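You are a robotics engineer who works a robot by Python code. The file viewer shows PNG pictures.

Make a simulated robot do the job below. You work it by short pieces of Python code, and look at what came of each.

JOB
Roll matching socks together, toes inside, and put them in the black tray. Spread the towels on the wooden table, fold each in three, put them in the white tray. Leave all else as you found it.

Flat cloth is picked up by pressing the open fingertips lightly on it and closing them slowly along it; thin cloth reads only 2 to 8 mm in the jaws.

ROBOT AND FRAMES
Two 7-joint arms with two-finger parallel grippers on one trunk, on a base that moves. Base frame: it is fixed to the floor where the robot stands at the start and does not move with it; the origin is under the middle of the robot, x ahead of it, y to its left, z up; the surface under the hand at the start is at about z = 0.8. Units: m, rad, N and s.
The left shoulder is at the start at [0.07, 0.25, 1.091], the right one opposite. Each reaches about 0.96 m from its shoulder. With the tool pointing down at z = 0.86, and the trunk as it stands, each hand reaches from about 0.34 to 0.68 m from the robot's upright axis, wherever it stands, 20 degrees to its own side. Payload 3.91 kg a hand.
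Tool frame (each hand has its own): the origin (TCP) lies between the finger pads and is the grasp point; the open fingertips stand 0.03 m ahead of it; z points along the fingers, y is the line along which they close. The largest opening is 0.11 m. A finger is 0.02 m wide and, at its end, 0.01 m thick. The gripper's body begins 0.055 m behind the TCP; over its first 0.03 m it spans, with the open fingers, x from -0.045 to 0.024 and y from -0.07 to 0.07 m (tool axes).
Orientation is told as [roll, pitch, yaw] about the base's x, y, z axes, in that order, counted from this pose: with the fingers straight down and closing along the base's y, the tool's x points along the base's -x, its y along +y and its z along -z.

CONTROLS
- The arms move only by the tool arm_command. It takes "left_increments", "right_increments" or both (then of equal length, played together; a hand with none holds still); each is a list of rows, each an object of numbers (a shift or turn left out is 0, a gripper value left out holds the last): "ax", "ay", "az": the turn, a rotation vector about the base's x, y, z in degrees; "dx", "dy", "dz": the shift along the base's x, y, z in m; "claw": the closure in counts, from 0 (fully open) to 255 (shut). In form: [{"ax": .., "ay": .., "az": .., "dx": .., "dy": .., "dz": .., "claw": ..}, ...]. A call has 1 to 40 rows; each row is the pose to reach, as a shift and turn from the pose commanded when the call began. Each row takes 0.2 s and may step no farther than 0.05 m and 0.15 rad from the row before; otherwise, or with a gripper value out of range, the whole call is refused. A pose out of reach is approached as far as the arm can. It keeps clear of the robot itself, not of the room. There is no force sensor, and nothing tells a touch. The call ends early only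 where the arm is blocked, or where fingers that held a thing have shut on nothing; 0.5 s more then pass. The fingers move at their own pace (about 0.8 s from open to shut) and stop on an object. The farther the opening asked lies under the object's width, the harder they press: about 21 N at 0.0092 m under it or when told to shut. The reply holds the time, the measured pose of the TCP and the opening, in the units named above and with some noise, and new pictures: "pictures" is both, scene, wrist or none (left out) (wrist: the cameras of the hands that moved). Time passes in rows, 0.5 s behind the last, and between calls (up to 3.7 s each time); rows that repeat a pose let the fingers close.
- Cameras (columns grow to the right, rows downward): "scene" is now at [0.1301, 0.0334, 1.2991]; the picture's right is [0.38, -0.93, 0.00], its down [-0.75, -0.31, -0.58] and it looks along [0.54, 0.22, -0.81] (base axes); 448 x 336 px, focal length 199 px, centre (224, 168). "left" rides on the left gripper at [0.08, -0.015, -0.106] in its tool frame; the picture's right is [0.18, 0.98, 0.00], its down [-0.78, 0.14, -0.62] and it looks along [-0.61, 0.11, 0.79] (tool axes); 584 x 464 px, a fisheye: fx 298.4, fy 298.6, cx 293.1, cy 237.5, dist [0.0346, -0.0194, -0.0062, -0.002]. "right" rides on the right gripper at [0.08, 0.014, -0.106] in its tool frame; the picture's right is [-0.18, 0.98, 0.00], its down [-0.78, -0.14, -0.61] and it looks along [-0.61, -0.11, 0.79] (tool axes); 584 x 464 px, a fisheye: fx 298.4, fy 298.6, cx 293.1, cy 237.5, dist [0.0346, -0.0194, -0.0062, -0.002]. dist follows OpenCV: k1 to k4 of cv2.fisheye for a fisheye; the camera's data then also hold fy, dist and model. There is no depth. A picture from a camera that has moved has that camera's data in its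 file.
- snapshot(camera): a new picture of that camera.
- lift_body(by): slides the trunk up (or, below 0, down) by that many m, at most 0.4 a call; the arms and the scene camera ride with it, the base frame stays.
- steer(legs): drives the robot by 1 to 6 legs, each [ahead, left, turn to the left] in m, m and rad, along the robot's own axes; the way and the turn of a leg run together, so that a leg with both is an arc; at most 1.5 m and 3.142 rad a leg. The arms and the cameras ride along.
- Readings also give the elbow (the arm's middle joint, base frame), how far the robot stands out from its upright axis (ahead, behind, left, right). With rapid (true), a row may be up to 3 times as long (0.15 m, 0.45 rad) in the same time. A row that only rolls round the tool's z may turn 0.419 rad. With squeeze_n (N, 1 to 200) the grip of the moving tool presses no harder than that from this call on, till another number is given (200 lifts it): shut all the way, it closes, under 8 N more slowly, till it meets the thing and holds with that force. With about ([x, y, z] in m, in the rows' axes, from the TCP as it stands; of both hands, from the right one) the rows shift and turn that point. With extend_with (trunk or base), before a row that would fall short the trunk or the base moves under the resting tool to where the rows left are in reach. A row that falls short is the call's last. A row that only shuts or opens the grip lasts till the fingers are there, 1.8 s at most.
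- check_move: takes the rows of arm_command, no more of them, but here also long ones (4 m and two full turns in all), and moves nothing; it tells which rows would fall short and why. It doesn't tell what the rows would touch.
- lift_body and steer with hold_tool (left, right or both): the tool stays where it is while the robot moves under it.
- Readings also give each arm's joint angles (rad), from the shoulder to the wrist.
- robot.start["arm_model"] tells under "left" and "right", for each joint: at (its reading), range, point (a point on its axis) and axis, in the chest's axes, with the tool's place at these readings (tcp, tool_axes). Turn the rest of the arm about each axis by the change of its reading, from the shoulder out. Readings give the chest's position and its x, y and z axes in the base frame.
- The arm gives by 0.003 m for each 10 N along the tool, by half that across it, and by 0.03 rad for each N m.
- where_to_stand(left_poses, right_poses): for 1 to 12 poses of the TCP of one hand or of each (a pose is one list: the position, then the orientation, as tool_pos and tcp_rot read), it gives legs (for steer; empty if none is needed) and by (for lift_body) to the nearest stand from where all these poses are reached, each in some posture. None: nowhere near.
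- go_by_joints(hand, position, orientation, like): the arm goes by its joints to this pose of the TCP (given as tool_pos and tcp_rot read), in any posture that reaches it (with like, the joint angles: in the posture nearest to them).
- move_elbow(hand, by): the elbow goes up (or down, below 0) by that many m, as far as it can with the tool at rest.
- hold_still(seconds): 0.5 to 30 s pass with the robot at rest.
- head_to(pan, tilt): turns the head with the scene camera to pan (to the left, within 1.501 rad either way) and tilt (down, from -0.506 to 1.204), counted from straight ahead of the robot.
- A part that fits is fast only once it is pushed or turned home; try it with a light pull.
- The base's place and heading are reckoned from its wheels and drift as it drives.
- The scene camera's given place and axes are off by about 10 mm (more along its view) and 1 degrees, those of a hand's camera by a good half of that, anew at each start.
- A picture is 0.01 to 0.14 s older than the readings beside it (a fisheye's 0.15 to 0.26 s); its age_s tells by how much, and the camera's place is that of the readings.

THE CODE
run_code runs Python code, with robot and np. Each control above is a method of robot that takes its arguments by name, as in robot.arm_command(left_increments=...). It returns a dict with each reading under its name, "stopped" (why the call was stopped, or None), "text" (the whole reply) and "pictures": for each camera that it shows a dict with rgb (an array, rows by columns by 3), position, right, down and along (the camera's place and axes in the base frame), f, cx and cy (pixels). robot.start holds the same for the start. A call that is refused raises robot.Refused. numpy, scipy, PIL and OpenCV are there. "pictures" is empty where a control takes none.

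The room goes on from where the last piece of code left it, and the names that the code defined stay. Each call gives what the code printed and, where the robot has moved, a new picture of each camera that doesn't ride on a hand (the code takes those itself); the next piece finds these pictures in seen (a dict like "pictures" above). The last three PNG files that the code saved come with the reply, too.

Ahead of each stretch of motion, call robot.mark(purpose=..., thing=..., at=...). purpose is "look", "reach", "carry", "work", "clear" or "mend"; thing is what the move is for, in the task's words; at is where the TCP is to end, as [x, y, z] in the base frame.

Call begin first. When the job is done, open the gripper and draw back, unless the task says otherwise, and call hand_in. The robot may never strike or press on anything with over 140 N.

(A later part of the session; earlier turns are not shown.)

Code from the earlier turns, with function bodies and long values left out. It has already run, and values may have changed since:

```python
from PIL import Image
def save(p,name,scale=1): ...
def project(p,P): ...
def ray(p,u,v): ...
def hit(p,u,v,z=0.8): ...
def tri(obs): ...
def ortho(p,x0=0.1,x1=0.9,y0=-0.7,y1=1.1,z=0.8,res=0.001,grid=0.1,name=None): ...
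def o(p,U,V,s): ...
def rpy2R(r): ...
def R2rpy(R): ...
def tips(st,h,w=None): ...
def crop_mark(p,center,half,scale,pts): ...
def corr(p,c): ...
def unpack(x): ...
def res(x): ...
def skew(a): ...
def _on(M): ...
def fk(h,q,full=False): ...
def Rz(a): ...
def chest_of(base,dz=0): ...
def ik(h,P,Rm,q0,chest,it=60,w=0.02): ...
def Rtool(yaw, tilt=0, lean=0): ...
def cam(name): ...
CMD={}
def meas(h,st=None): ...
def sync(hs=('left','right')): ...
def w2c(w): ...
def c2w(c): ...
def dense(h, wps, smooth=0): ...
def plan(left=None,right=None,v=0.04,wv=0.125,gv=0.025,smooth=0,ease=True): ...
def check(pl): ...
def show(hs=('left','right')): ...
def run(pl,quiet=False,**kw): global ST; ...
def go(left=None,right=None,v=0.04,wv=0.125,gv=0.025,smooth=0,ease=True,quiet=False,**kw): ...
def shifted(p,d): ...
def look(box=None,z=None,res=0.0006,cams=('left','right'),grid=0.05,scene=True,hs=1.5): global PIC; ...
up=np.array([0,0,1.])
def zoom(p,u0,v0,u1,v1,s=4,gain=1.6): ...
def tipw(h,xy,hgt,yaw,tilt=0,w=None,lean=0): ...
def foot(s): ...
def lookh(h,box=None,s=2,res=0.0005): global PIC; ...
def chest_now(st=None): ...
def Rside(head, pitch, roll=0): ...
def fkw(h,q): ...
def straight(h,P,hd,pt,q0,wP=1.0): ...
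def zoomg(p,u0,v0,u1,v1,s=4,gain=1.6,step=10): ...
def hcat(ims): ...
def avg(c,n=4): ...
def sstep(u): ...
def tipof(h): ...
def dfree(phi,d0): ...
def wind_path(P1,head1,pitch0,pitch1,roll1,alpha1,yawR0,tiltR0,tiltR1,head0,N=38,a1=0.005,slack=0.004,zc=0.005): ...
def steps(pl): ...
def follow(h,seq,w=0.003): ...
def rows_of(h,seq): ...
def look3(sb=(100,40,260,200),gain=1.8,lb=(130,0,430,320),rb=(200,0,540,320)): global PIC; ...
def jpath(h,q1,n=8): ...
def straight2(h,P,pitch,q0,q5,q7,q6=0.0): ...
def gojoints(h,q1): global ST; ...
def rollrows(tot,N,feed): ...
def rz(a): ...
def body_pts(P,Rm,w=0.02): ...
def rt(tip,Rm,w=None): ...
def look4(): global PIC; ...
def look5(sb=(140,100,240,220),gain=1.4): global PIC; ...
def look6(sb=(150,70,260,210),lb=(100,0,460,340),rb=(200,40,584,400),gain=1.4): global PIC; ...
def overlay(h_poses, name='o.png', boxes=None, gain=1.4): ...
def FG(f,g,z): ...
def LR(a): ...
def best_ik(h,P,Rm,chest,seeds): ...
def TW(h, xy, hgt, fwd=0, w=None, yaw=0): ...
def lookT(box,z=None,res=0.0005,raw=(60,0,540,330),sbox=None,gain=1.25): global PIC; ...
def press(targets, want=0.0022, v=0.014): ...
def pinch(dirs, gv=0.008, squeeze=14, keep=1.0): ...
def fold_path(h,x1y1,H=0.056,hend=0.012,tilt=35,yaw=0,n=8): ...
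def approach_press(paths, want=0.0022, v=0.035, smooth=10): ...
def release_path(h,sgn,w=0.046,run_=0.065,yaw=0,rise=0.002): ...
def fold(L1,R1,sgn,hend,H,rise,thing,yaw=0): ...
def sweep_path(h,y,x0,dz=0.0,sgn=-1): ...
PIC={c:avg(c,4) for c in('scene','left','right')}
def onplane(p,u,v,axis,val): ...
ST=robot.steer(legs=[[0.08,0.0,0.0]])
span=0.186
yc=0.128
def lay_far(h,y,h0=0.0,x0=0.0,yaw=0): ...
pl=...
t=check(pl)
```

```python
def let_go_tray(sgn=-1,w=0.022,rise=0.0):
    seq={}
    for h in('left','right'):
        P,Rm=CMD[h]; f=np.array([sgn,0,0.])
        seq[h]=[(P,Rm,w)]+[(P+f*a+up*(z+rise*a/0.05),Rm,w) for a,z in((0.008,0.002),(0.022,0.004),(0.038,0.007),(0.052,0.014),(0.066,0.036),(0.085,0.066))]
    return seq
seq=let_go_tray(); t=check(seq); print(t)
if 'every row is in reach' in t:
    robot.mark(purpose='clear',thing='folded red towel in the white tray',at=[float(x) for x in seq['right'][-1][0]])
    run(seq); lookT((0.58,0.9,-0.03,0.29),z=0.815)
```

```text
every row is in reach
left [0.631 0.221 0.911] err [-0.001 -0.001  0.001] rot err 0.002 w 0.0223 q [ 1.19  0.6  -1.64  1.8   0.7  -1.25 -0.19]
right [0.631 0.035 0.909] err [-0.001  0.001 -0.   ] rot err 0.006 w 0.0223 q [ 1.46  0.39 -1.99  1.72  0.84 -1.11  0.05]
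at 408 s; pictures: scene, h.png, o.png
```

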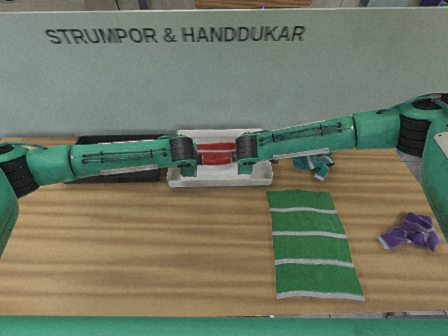

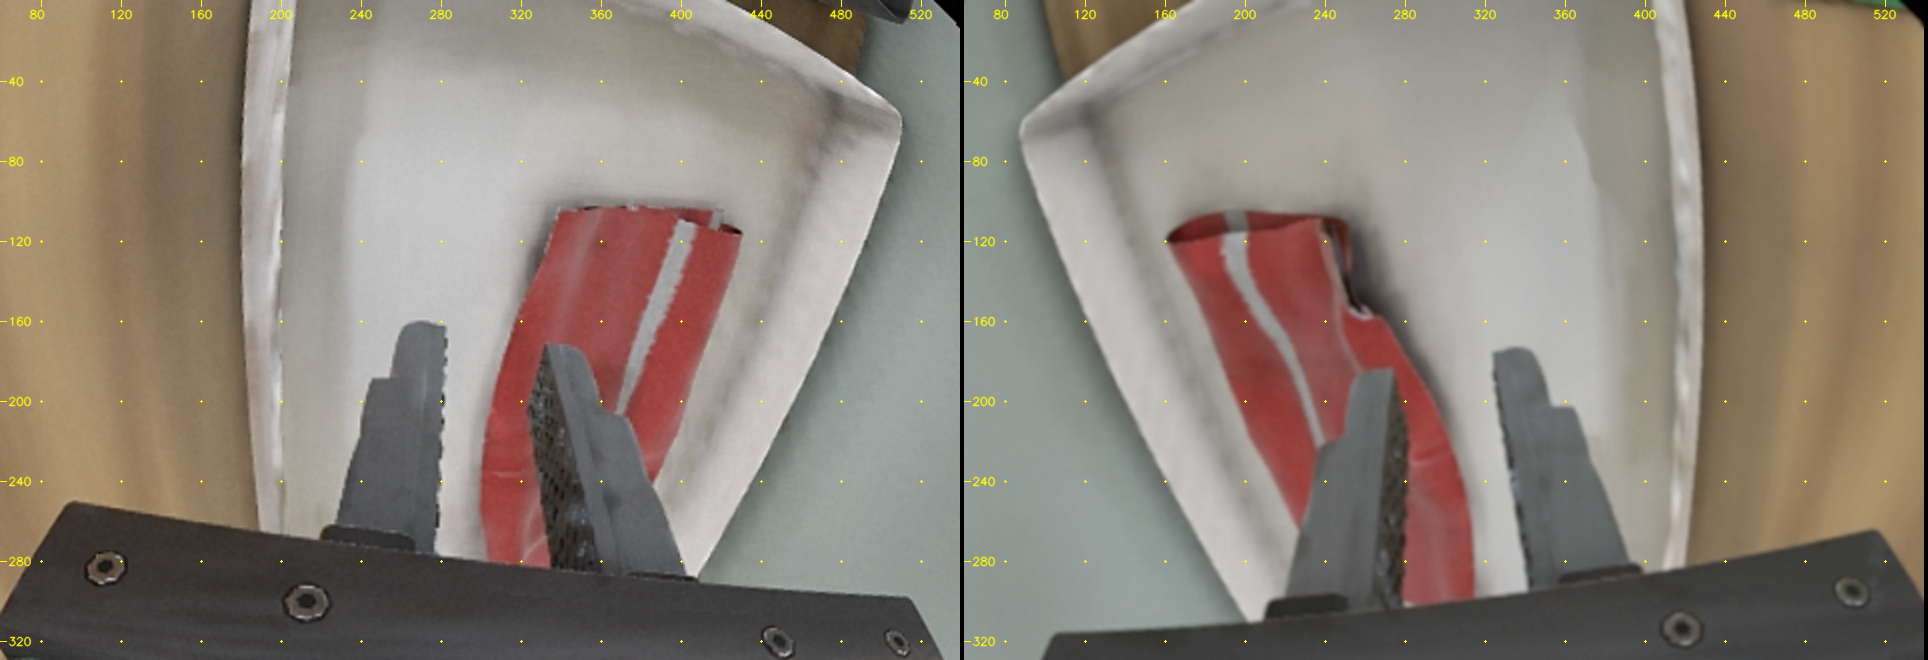

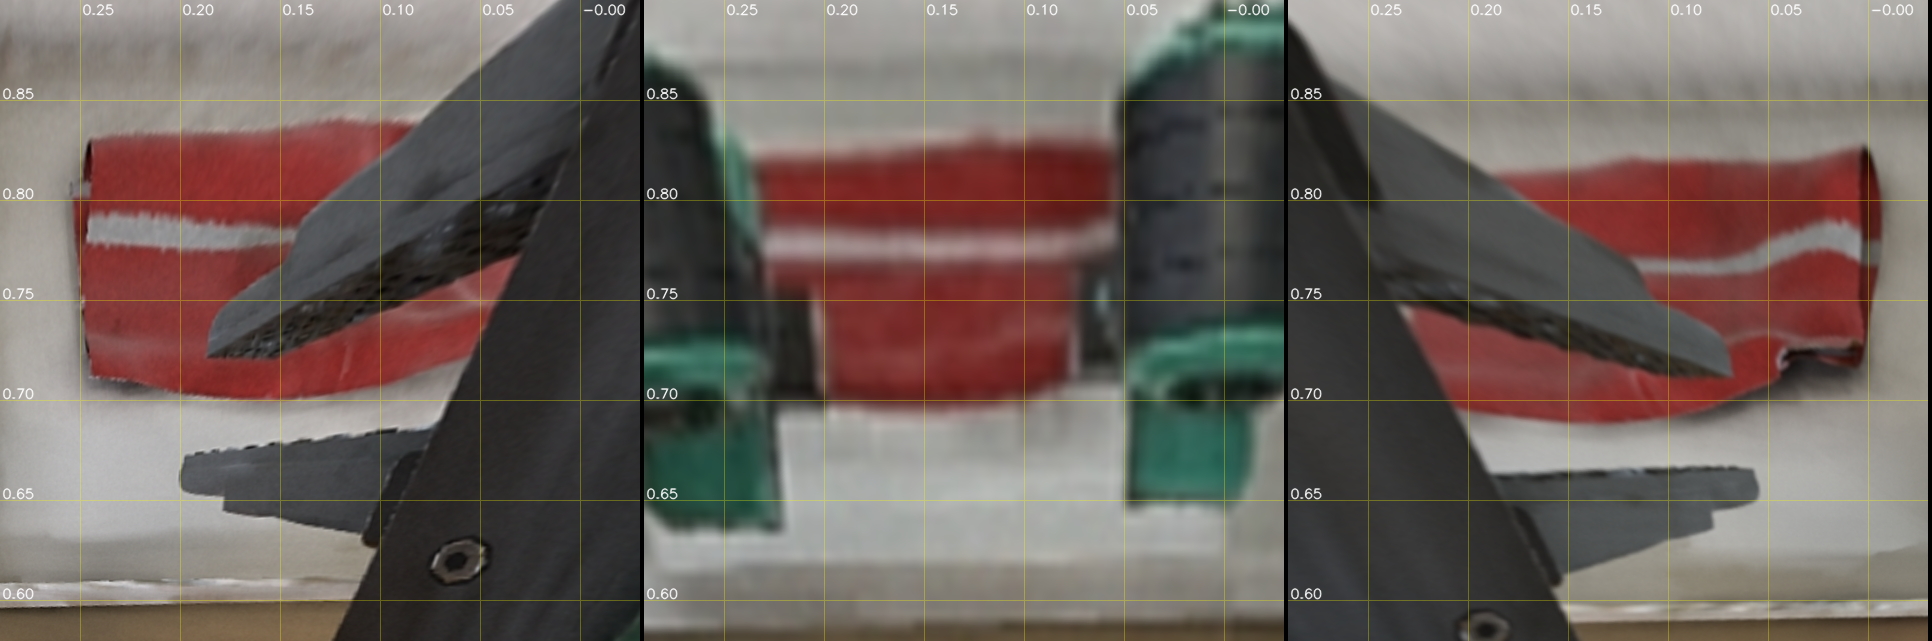

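```python
PIC={c:avg(c,5) for c in('scene','left','right')}
Image.fromarray(hcat([zoomg(PIC['right'],155,95,315,255,7,1.4,10),zoomg(PIC['scene'],190,130,250,175,13,1.3,5)])).save('h.png')
```

```text
at 408 s; pictures: h.png
```

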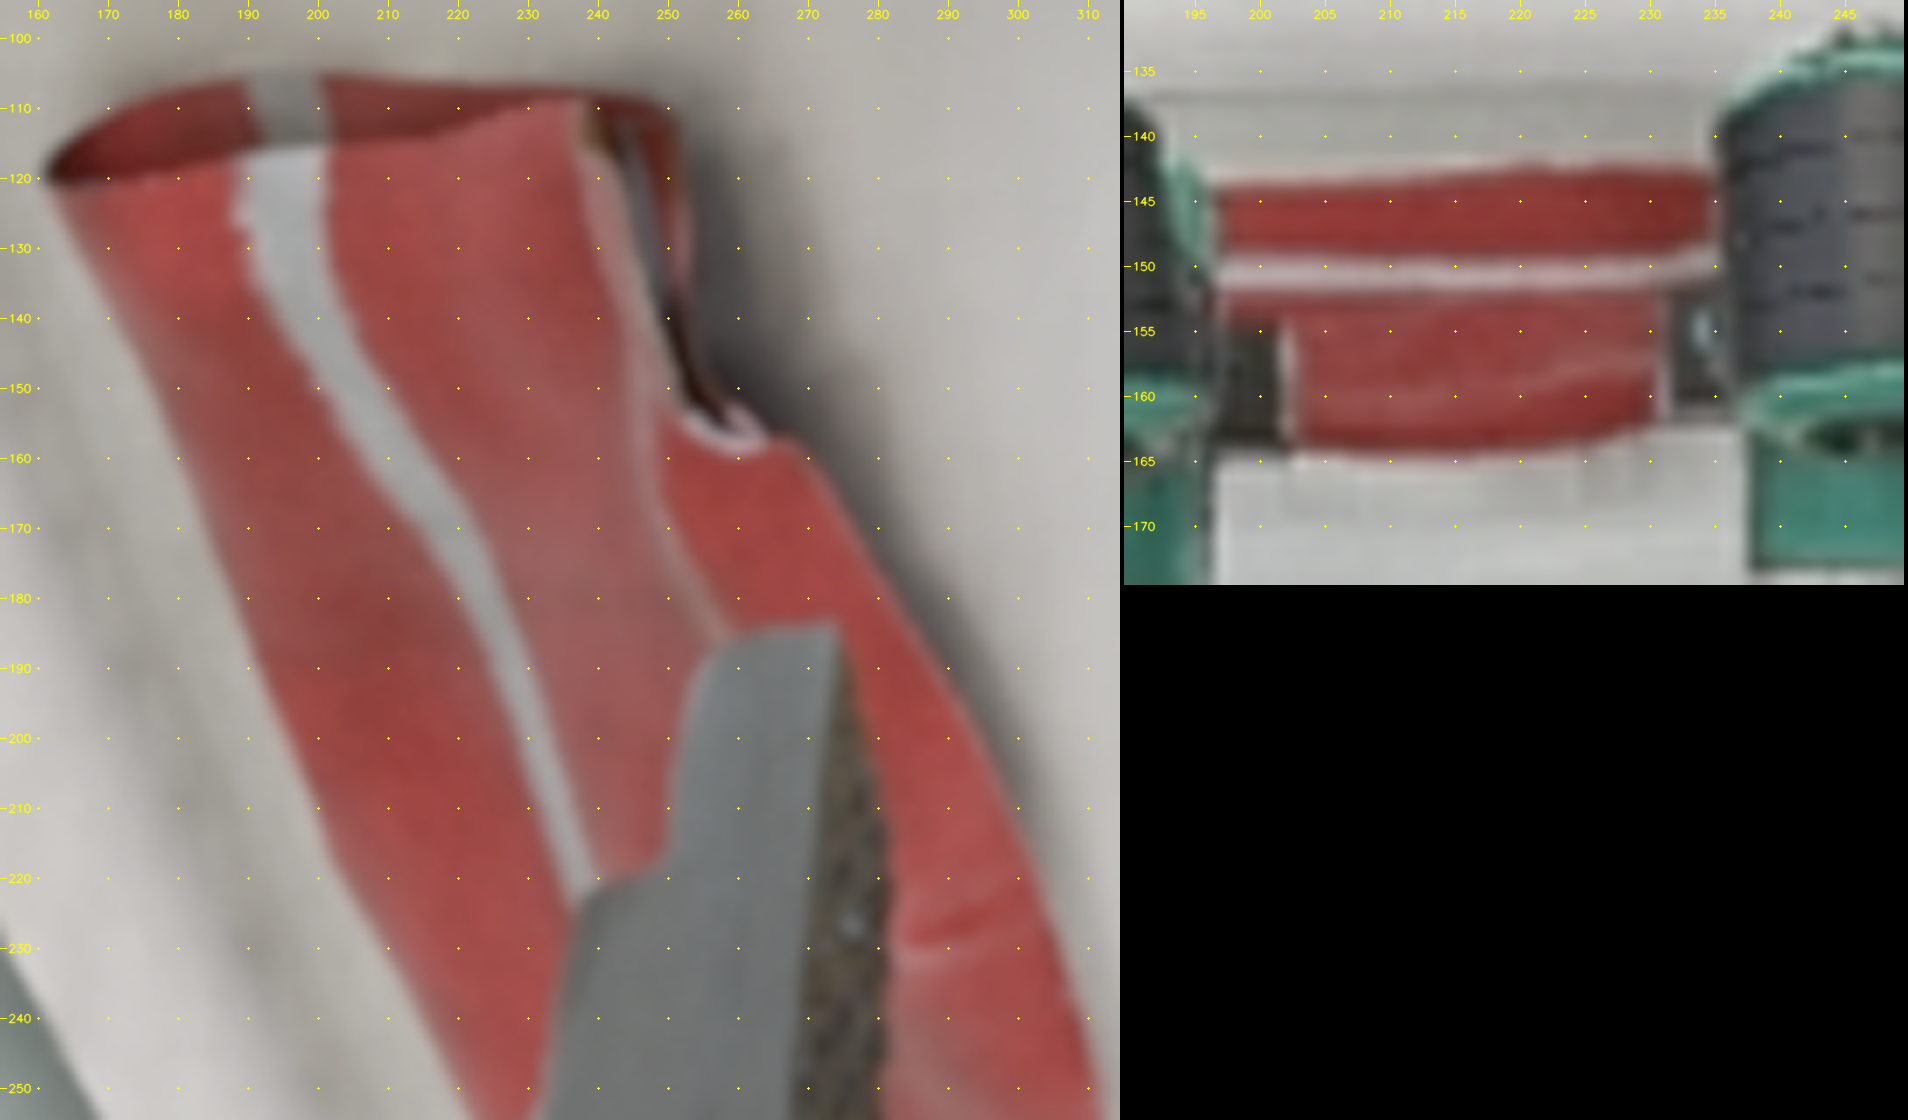

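```python
Rr=[TW('right',(0.70,0.024),0.072,24,0.006),TW('right',(0.752,0.018),0.045,20,0.004),TW('right',(0.752,0.018),0.017,18,0.004),TW('right',(0.722,0.018),0.015,18,0.004),TW('right',(0.70,0.016),0.013,18,0.004),TW('right',(0.682,0.014),0.015,18,0.004),TW('right',(0.668,0.014),0.045,18,0.01),TW('right',(0.645,0.014),0.085,18,0.025)]
pl=plan(right=Rr,v=0.02,smooth=4); n=len(pl['right'])
t=check(pl); print(n,t)
if 'every row is in reach' in t:
    robot.mark(purpose='mend',thing='folded red towel: smooth its corner down',at=[float(x) for x in pl['right'][-1][0]])
    run(pl); lookT((0.58,0.9,-0.03,0.29),z=0.815)
```

```text
16 every row is in reach
right [0.635 0.014 0.911] err [-0.     0.    -0.001] rot err 0.004 w 0.0254 q [ 1.48  0.43 -1.96  1.66  1.09 -1.08 -0.14]
at 412 s; pictures: scene, h.png, o.png
```

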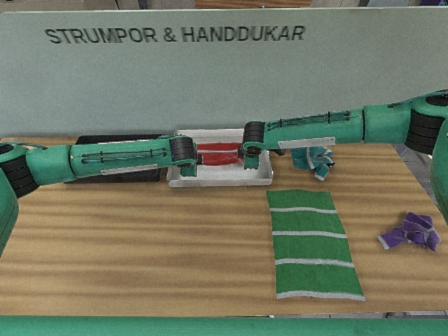

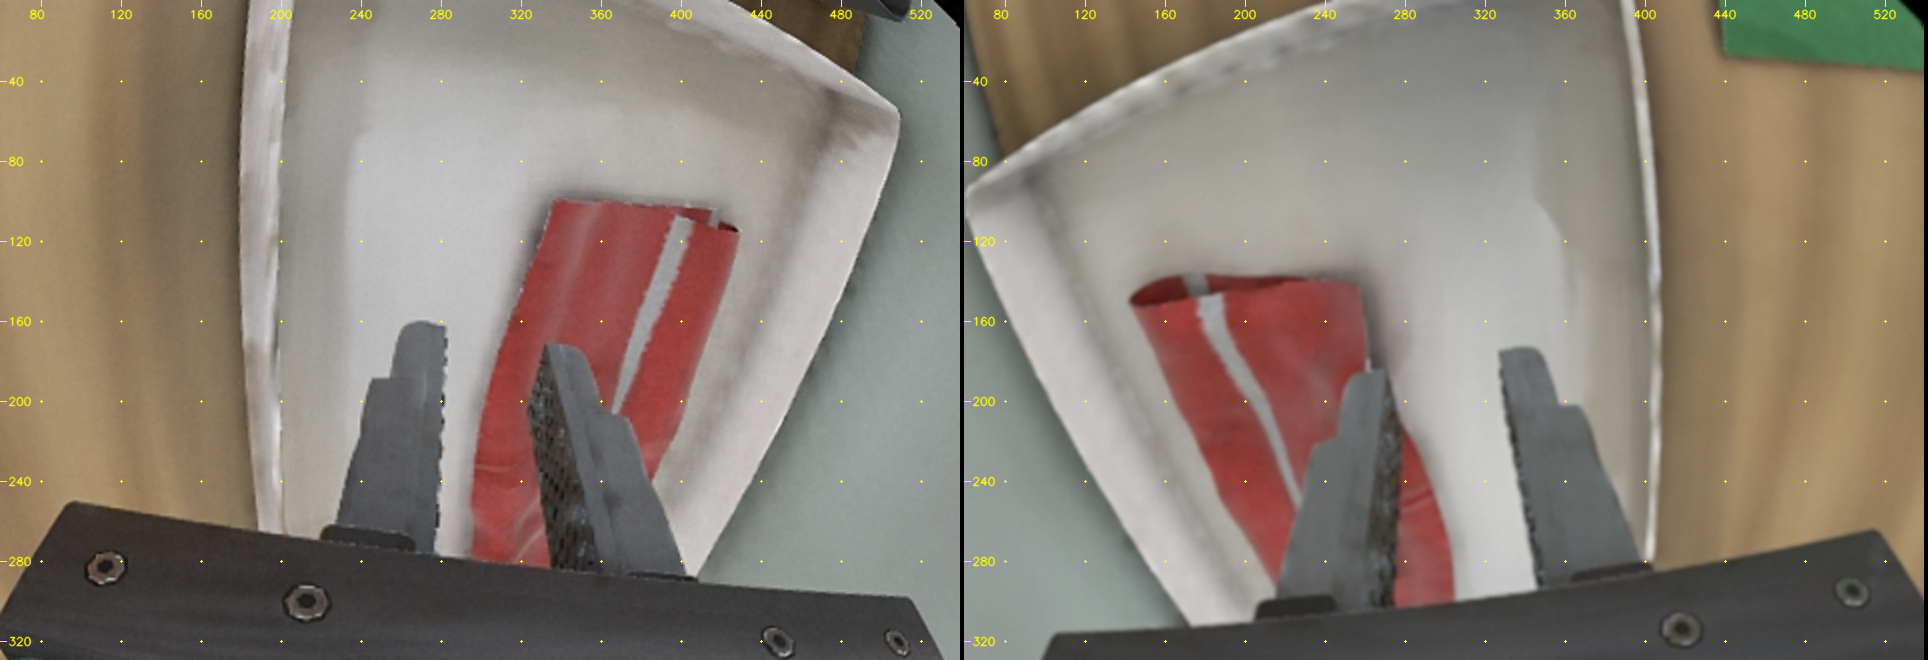

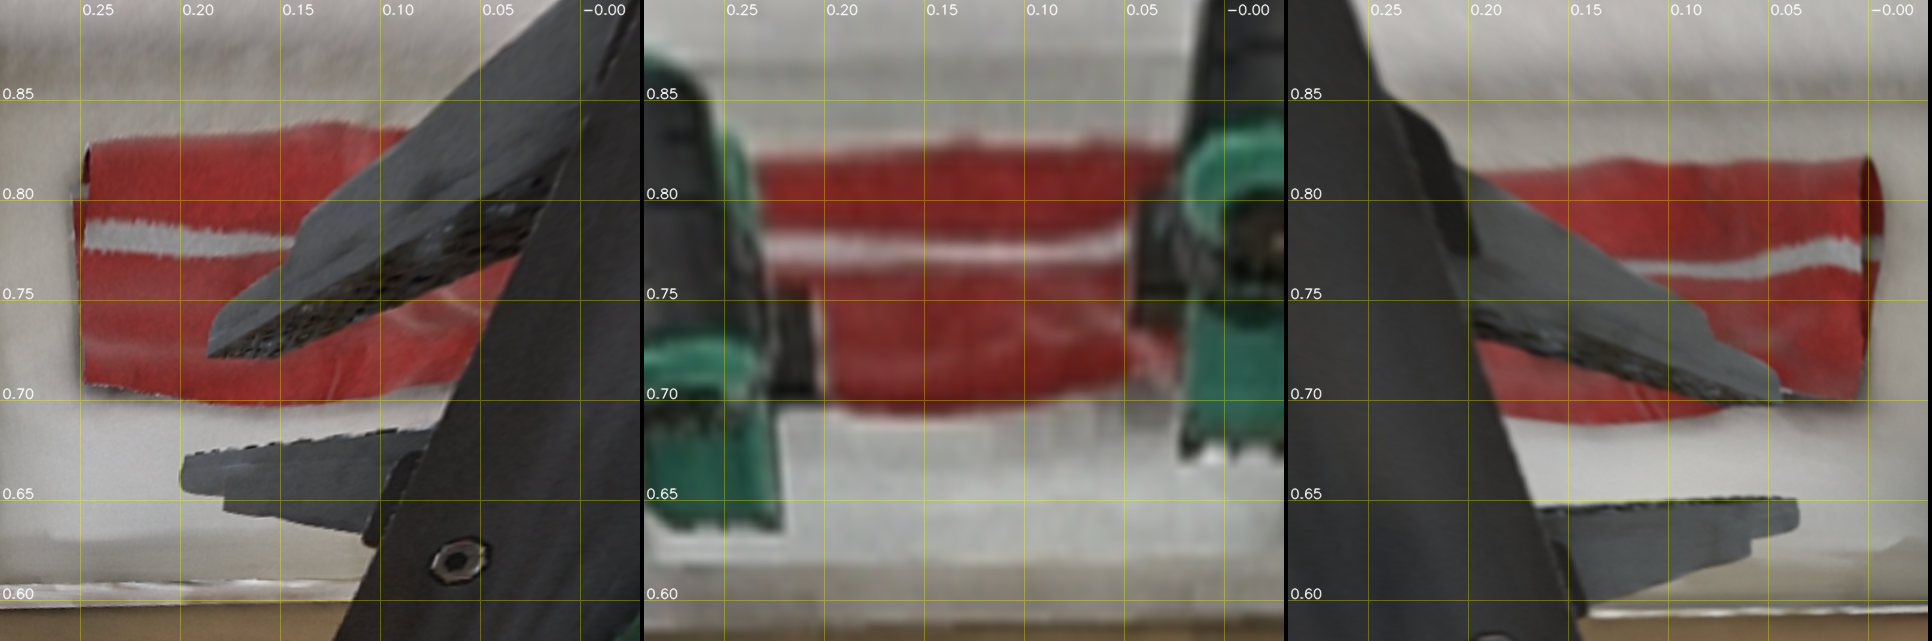

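```python
def rel2w(a,l):
    b=ST['robot x, y, heading']; c,s=np.cos(b[2]),np.sin(b[2]); return (b[0]+c*a-s*l,b[1]+s*a+c*l)
def drive_to(x,y,th=0.0):
    global ST
    b=ST['robot x, y, heading']; dx,dy=x-b[0],y-b[1]; dth=th-b[2]; m=b[2]+dth/2; c,s=np.cos(m),np.sin(m)
    ST=robot.steer(legs=[[float(c*dx+s*dy),float(-s*dx+c*dy),float(dth)]]); sync(); print('steer',ST['stopped'],ST['robot x, y, heading'])
robot.mark(purpose='reach',thing='green towel: near corners',at=[0.238,-0.278,0.83])
pl=plan(left=[TW('left',(0.53,0.215),0.10,18,0.04),TW('left',rel2w(0.308,0.107),0.06,0,0.046)],right=[TW('right',(0.53,0.008),0.10,12,0.04),TW('right',rel2w(0.302,-0.103),0.06,0,0.046)],v=0.045,smooth=10)
t=check(pl); print(len(pl['left']),t)
if 'every row is in reach' in t:
    run(pl); drive_to(-0.06,-0.175); show()
    lookT((0.15,0.62,-0.34,-0.02))
    Image.fromarray(zoomg(PIC['scene'],0,0,448,336,3,1.1,40)).save('s.png')
```

```text
9 every row is in reach
left [0.326 0.204 0.891] err [ 0. -0.  0.] rot err 0.003 w 0.0473 q [ 1.    0.64 -1.73  2.32  0.9  -1.53  0.16]
right [ 0.318 -0.006  0.889] err [-0. -0.  0.] rot err 0.002 w 0.0443 q [ 1.33  0.53 -2.08  2.33  0.96 -1.29  0.36]
steer None [-0.0622, -0.1679, 0.009]
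left [ 0.244 -0.059  0.89 ] err [0. 0. 0.] rot err 0.000 w 0.0473 q [ 1.    0.64 -1.73  2.32  0.9  -1.53  0.17]
right [ 0.239 -0.268  0.889] err [0. 0. 0.] rot err 0.000 w 0.0443 q [ 1.33  0.53 -2.08  2.33  0.96 -1.29  0.36]
at 418 s; pictures: scene, h.png, o.png, s.png
```

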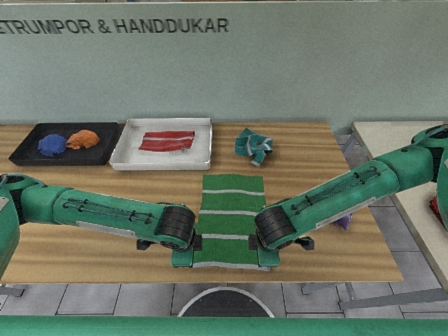

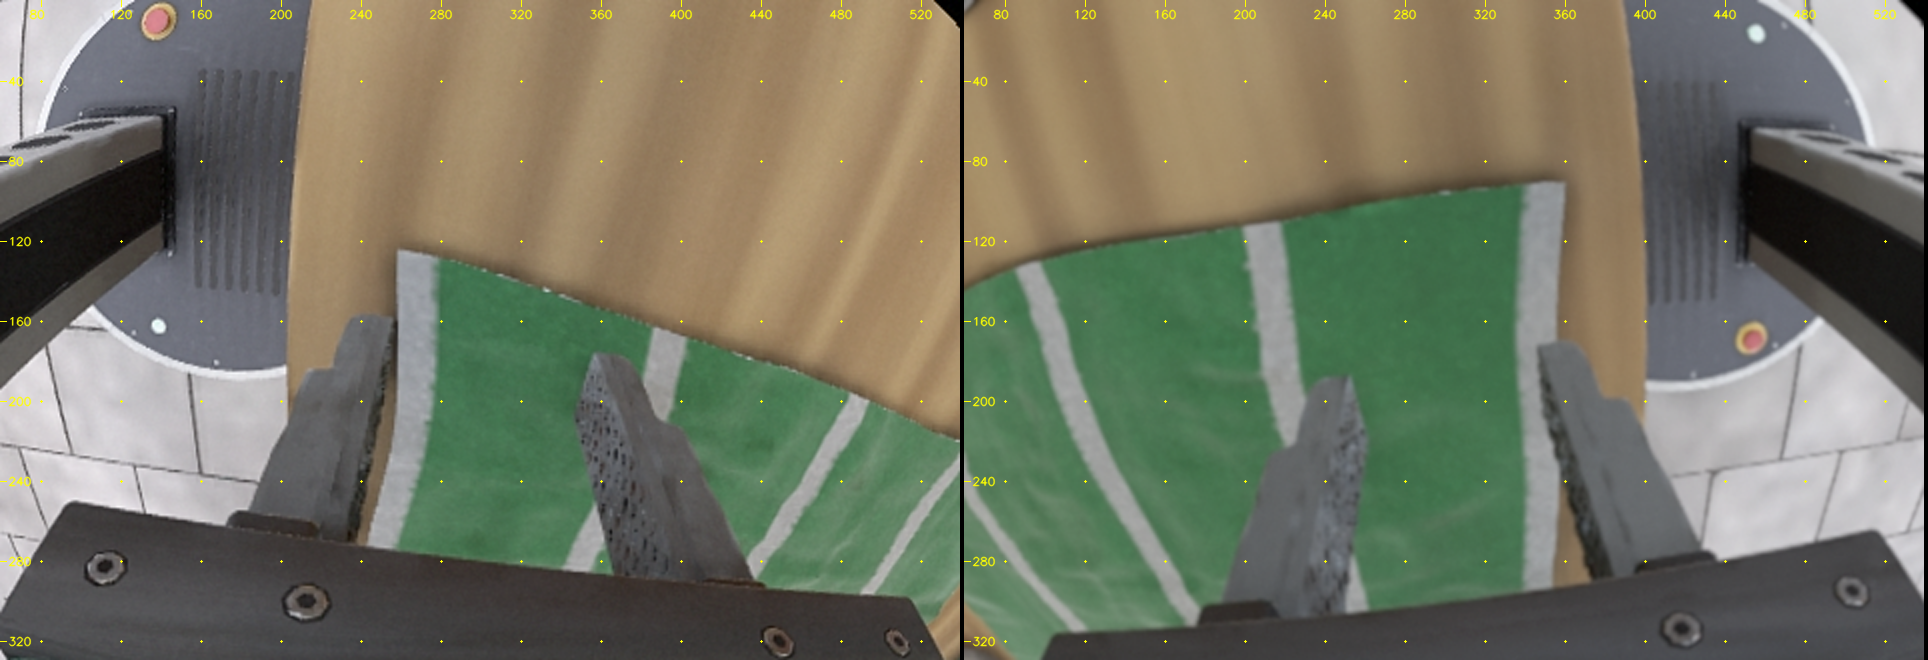

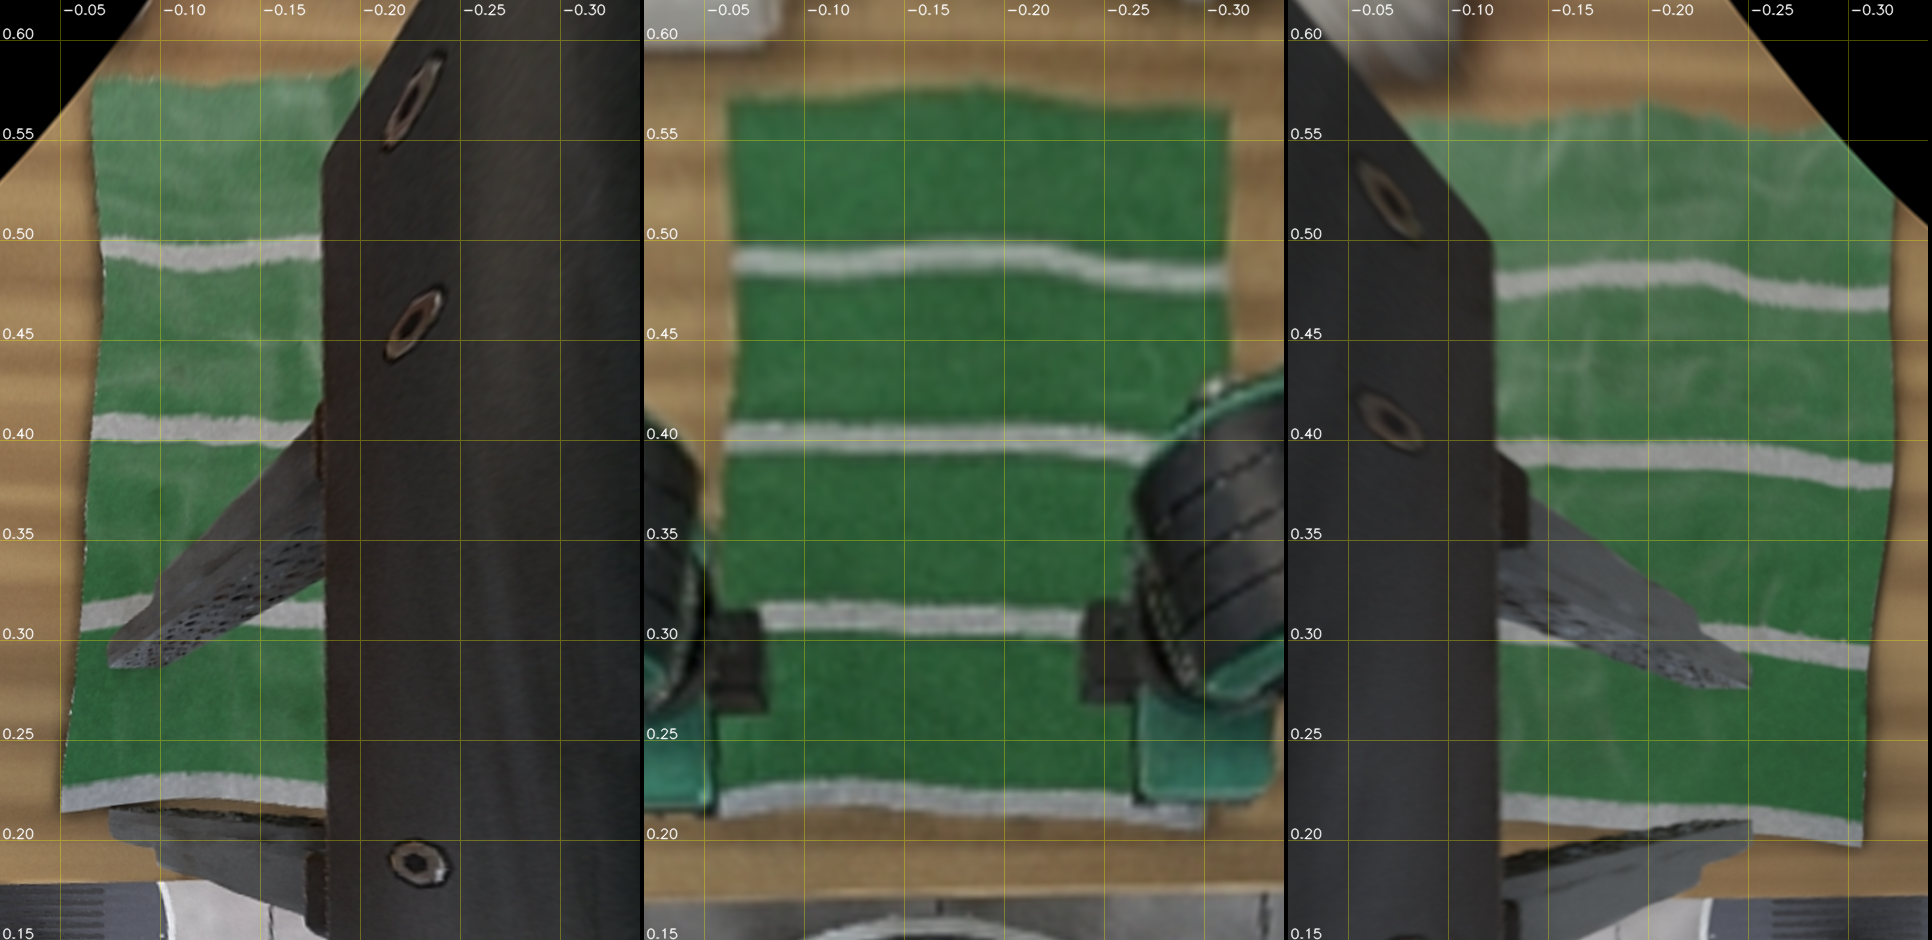

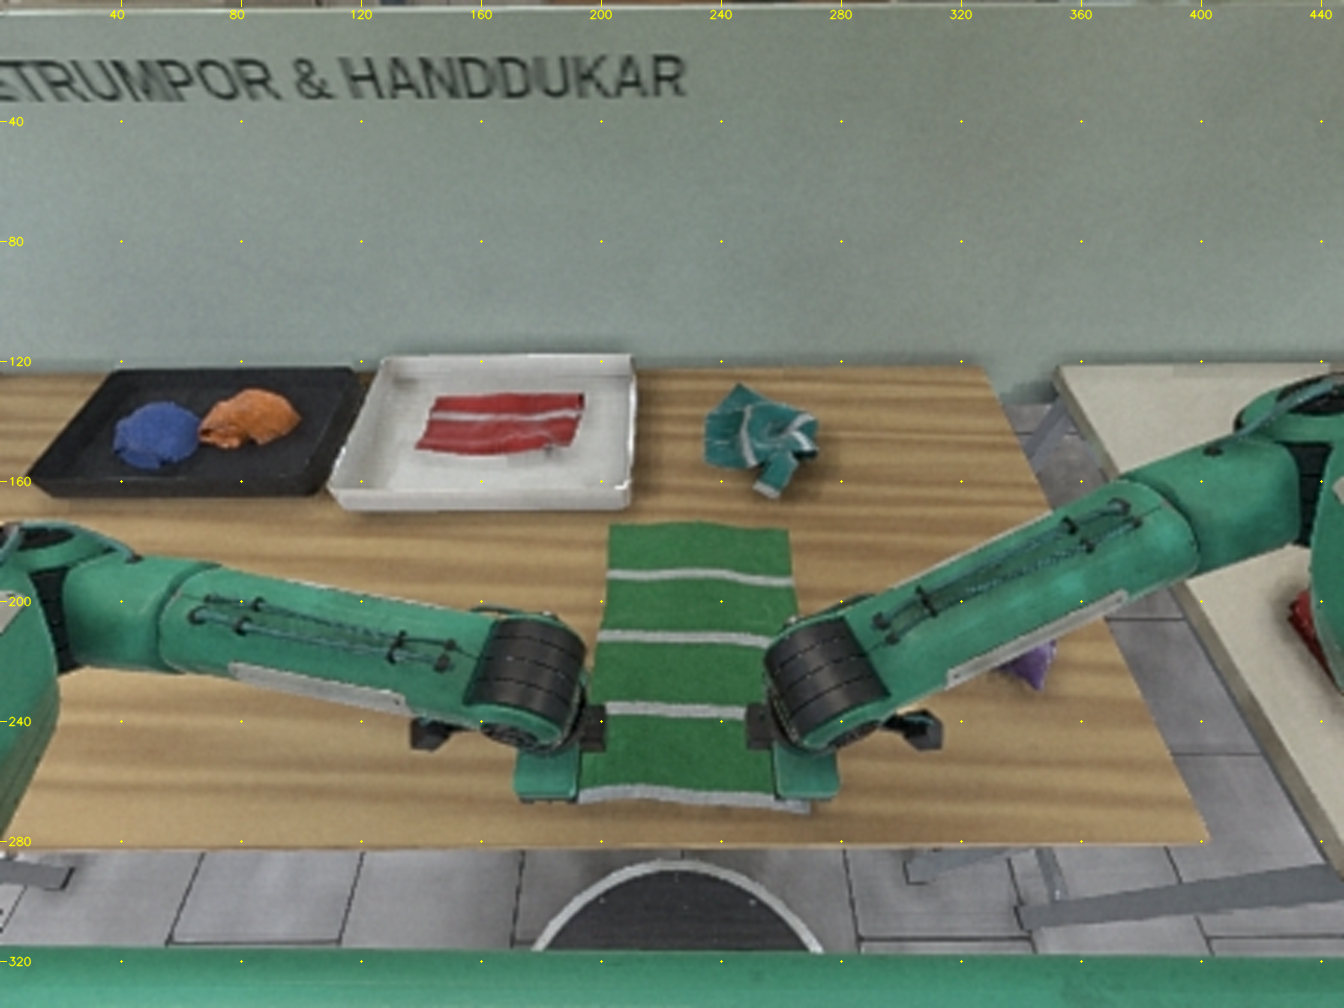

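```python
w=0.035; yw=-2.5
robot.mark(purpose='reach',thing='green towel: near corners',at=[0.222,-0.286,0.829])
approach_press({'left':[TW('left',(0.217+0.0055+w/2,-0.073),-0.0035,0,w,yw)],'right':[TW('right',(0.199+0.0055+w/2,-0.286),0.0,0,w,yw)]},v=0.025,smooth=0)
dv=np.array([np.cos(np.radians(yw)),np.sin(np.radians(yw)),0])
pinch({'left':dv,'right':dv},gv=0.007,squeeze=16)
lookT((0.15,0.45,-0.34,-0.02))
```

```text
press {'left': 0.0026, 'right': 0.0029} {'left': 0.8296, 'right': 0.8316}
left [ 0.254 -0.074  0.83 ] err [-0.    -0.     0.003] rot err 0.006 w 0.0095 q [ 0.94  0.59 -1.78  2.16  0.82 -1.43  0.06]
right [ 0.235 -0.285  0.832] err [-0.001  0.002  0.003] rot err 0.005 w 0.0021 q [ 1.22  0.57 -2.13  2.24  0.83 -1.22  0.37]
at 421 s; pictures: scene, h.png, o.png
```

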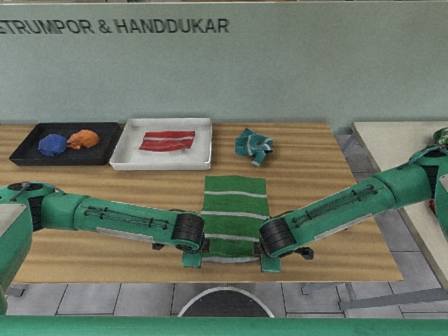

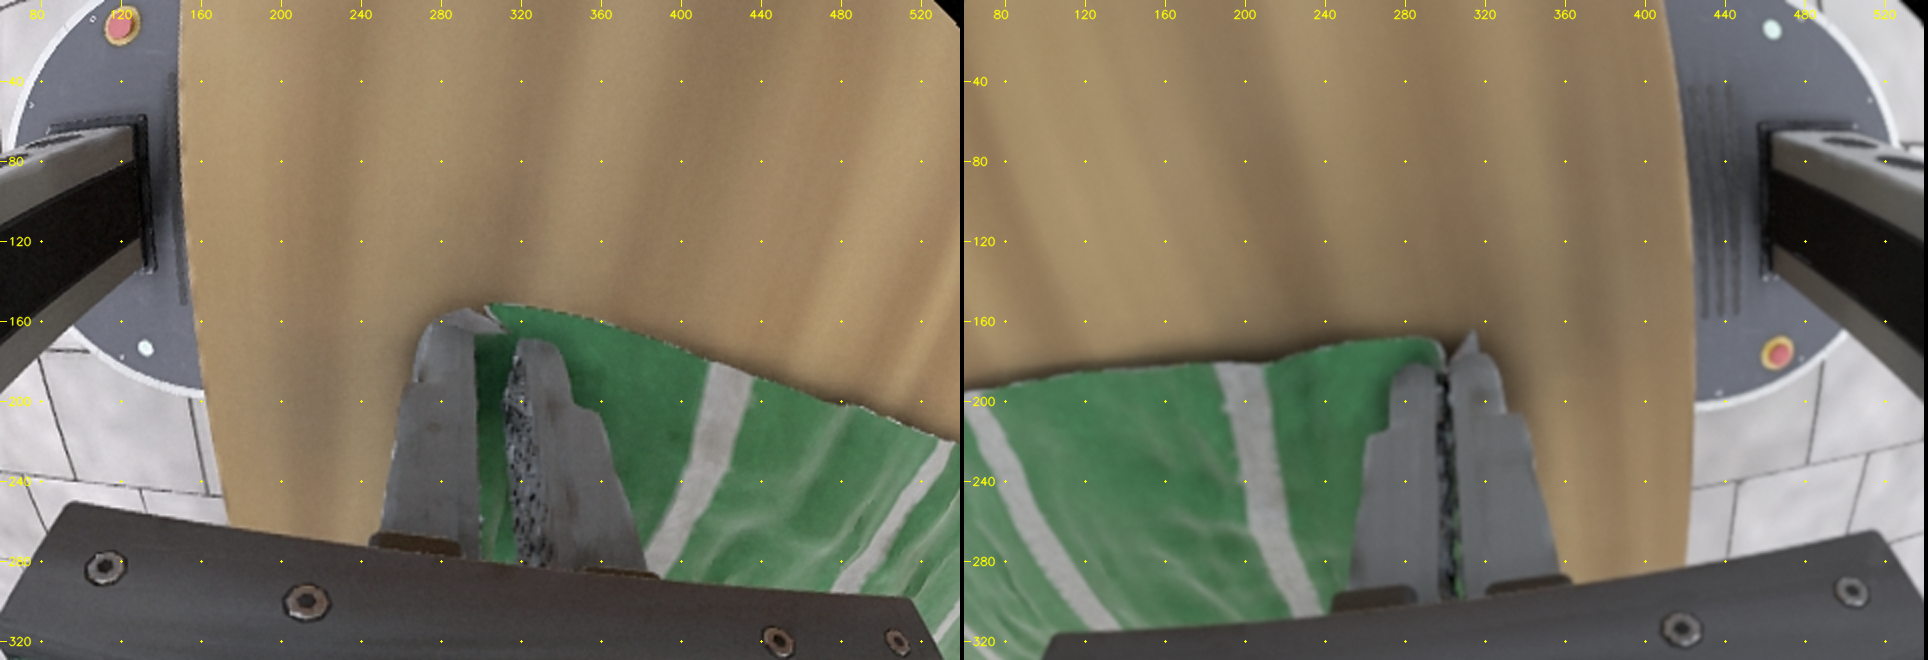

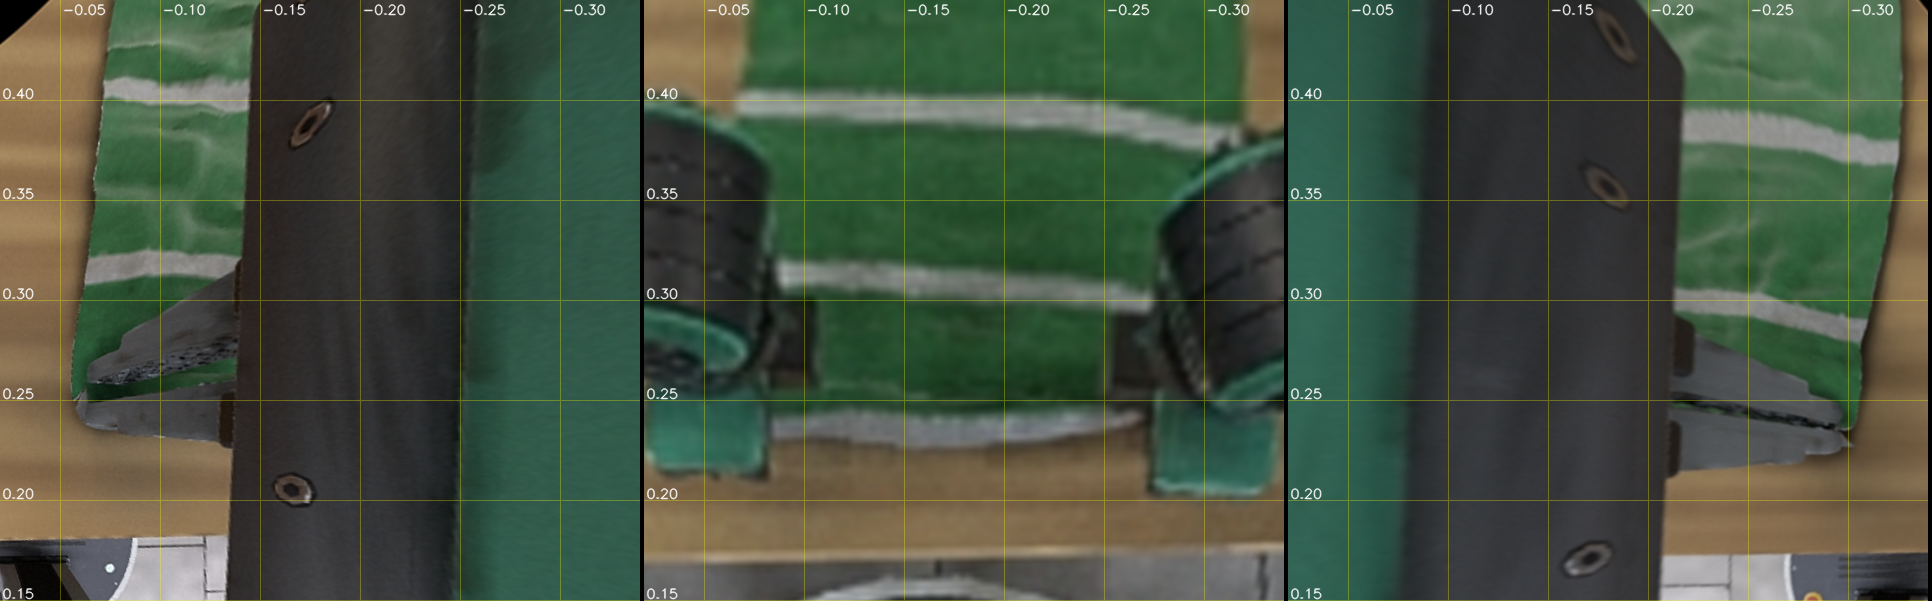

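```python
PIC={c:avg(c,5) for c in('scene','left','right')}
Image.fromarray(hcat([zoomg(PIC['left'],255,135,355,285,7,1.6,10),zoomg(PIC['right'],255,150,345,300,7,1.6,10)])).save('h.png')
```

```text
at 421 s; pictures: h.png
```

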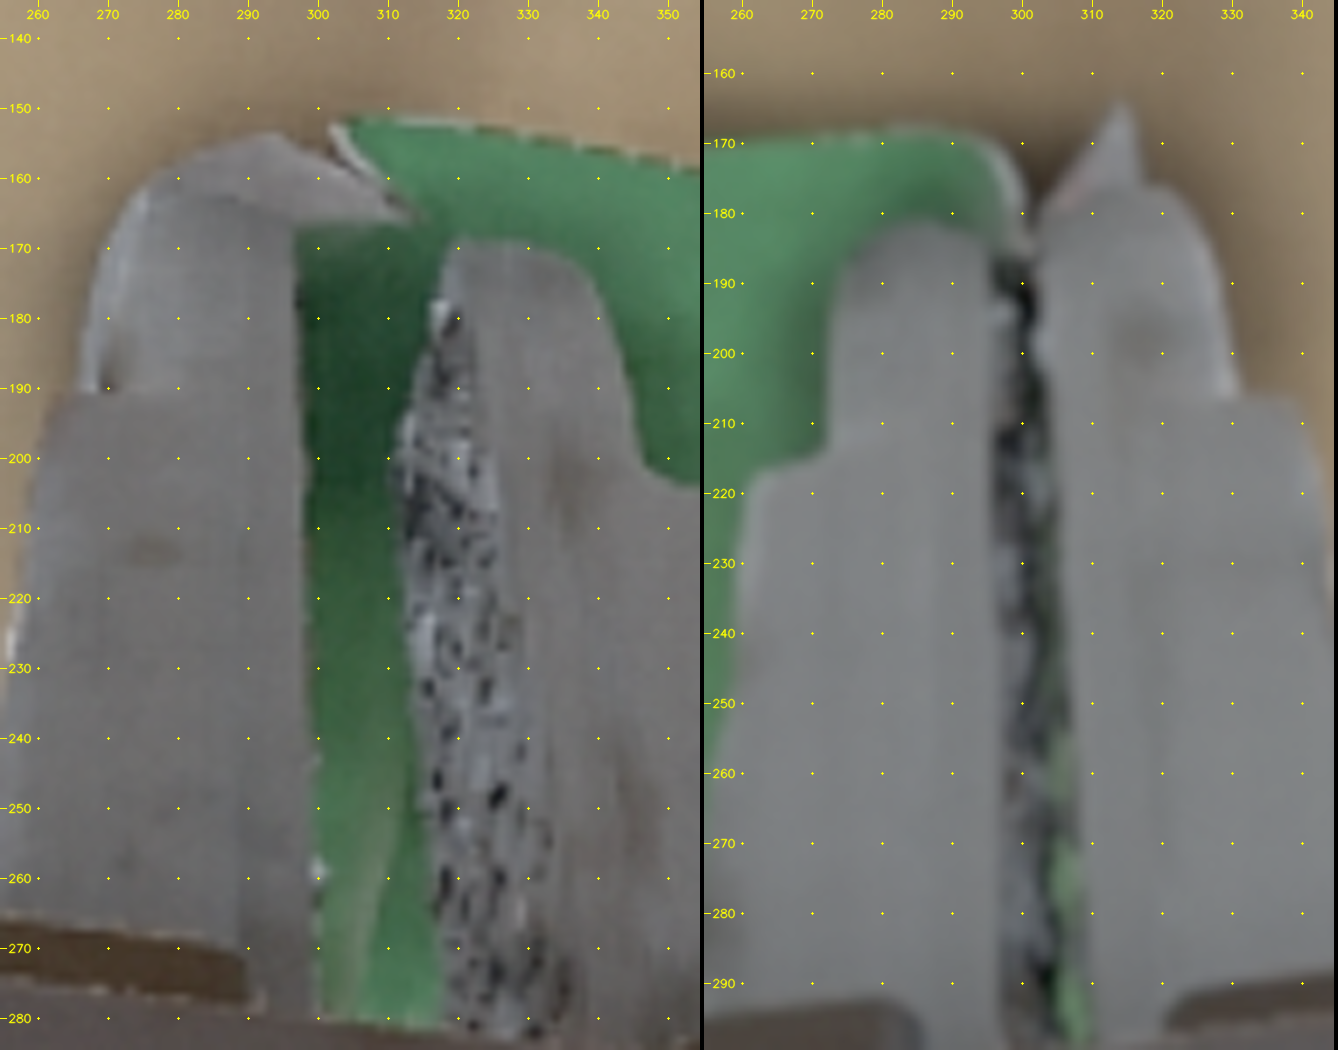

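```python
def ease(hands=('left','right'),squeeze=22):
    seq={}
    for h in hands:
        e=meas(h)[0][2]-CMD[h][0][2]; P=CMD[h][0]+up*max(0,e-0.0006); seq[h]=[(P,CMD[h][1],0.0),(P,CMD[h][1],0.0)]
    run(seq,squeeze_n=squeeze)
ease()
def release_rows(h,P,Rm,sgn,w=0.04,run_=0.058,yaw=0,rise=0.002):
    fw=np.array([np.cos(np.radians(yaw)),np.sin(np.radians(yaw)),0])*sgn; yv=Rm[:,1]*np.sign(Rm[2,1]); Po=P+yv*w/2
    return [(P+yv*0.004,Rm,0.016),(P+yv*0.010,Rm,0.030),(P+yv*0.016,Rm,w),(Po,Rm,w),(Po+fw*0.004,Rm,w)]+[(Po+fw*run_*u+up*rise*u,Rm,w) for u in(0.25,0.55,0.85,1.0)]
def fold(L1,R1,sgn,hend,H,rise,thing,yaw=0):
    pl=plan(left=fold_path('left',L1,H,hend,35,yaw),right=fold_path('right',R1,H,hend,35,yaw),v=0.024,wv=0.1,smooth=6)
    full={h:pl[h]+release_rows(h,*pl[h][-1][:2],sgn,yaw=yaw,rise=rise) for h in pl}; t=check(full)
    if 'every row is in reach' not in t: print(t); raise RuntimeError('not in reach')
    robot.mark(purpose='work',thing=thing,at=[float(x) for x in pl['right'][-1][0]])
    run(full)
if 0.0012<ST['left_gripper_width']<0.005 and 0.0012<ST['right_gripper_width']<0.005:
    fold((0.408,-0.082),(0.386,-0.297),1,0.012,0.066,0.002,'green towel: fold the near third over',yaw=-3.5)
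lookT((0.26,0.62,-0.35,-0.03))
```

```text
left [ 0.255 -0.074  0.831] err [ 0.    -0.     0.002] rot err 0.002 w 0.0076 q [ 0.94  0.58 -1.78  2.16  0.81 -1.44  0.07]
right [ 0.237 -0.285  0.832] err [0.    0.001 0.001] rot err 0.006 w 0.0021 q [ 1.23  0.57 -2.14  2.24  0.83 -1.21  0.38]
at 422 s; pictures: scene, h.png, o.png
```

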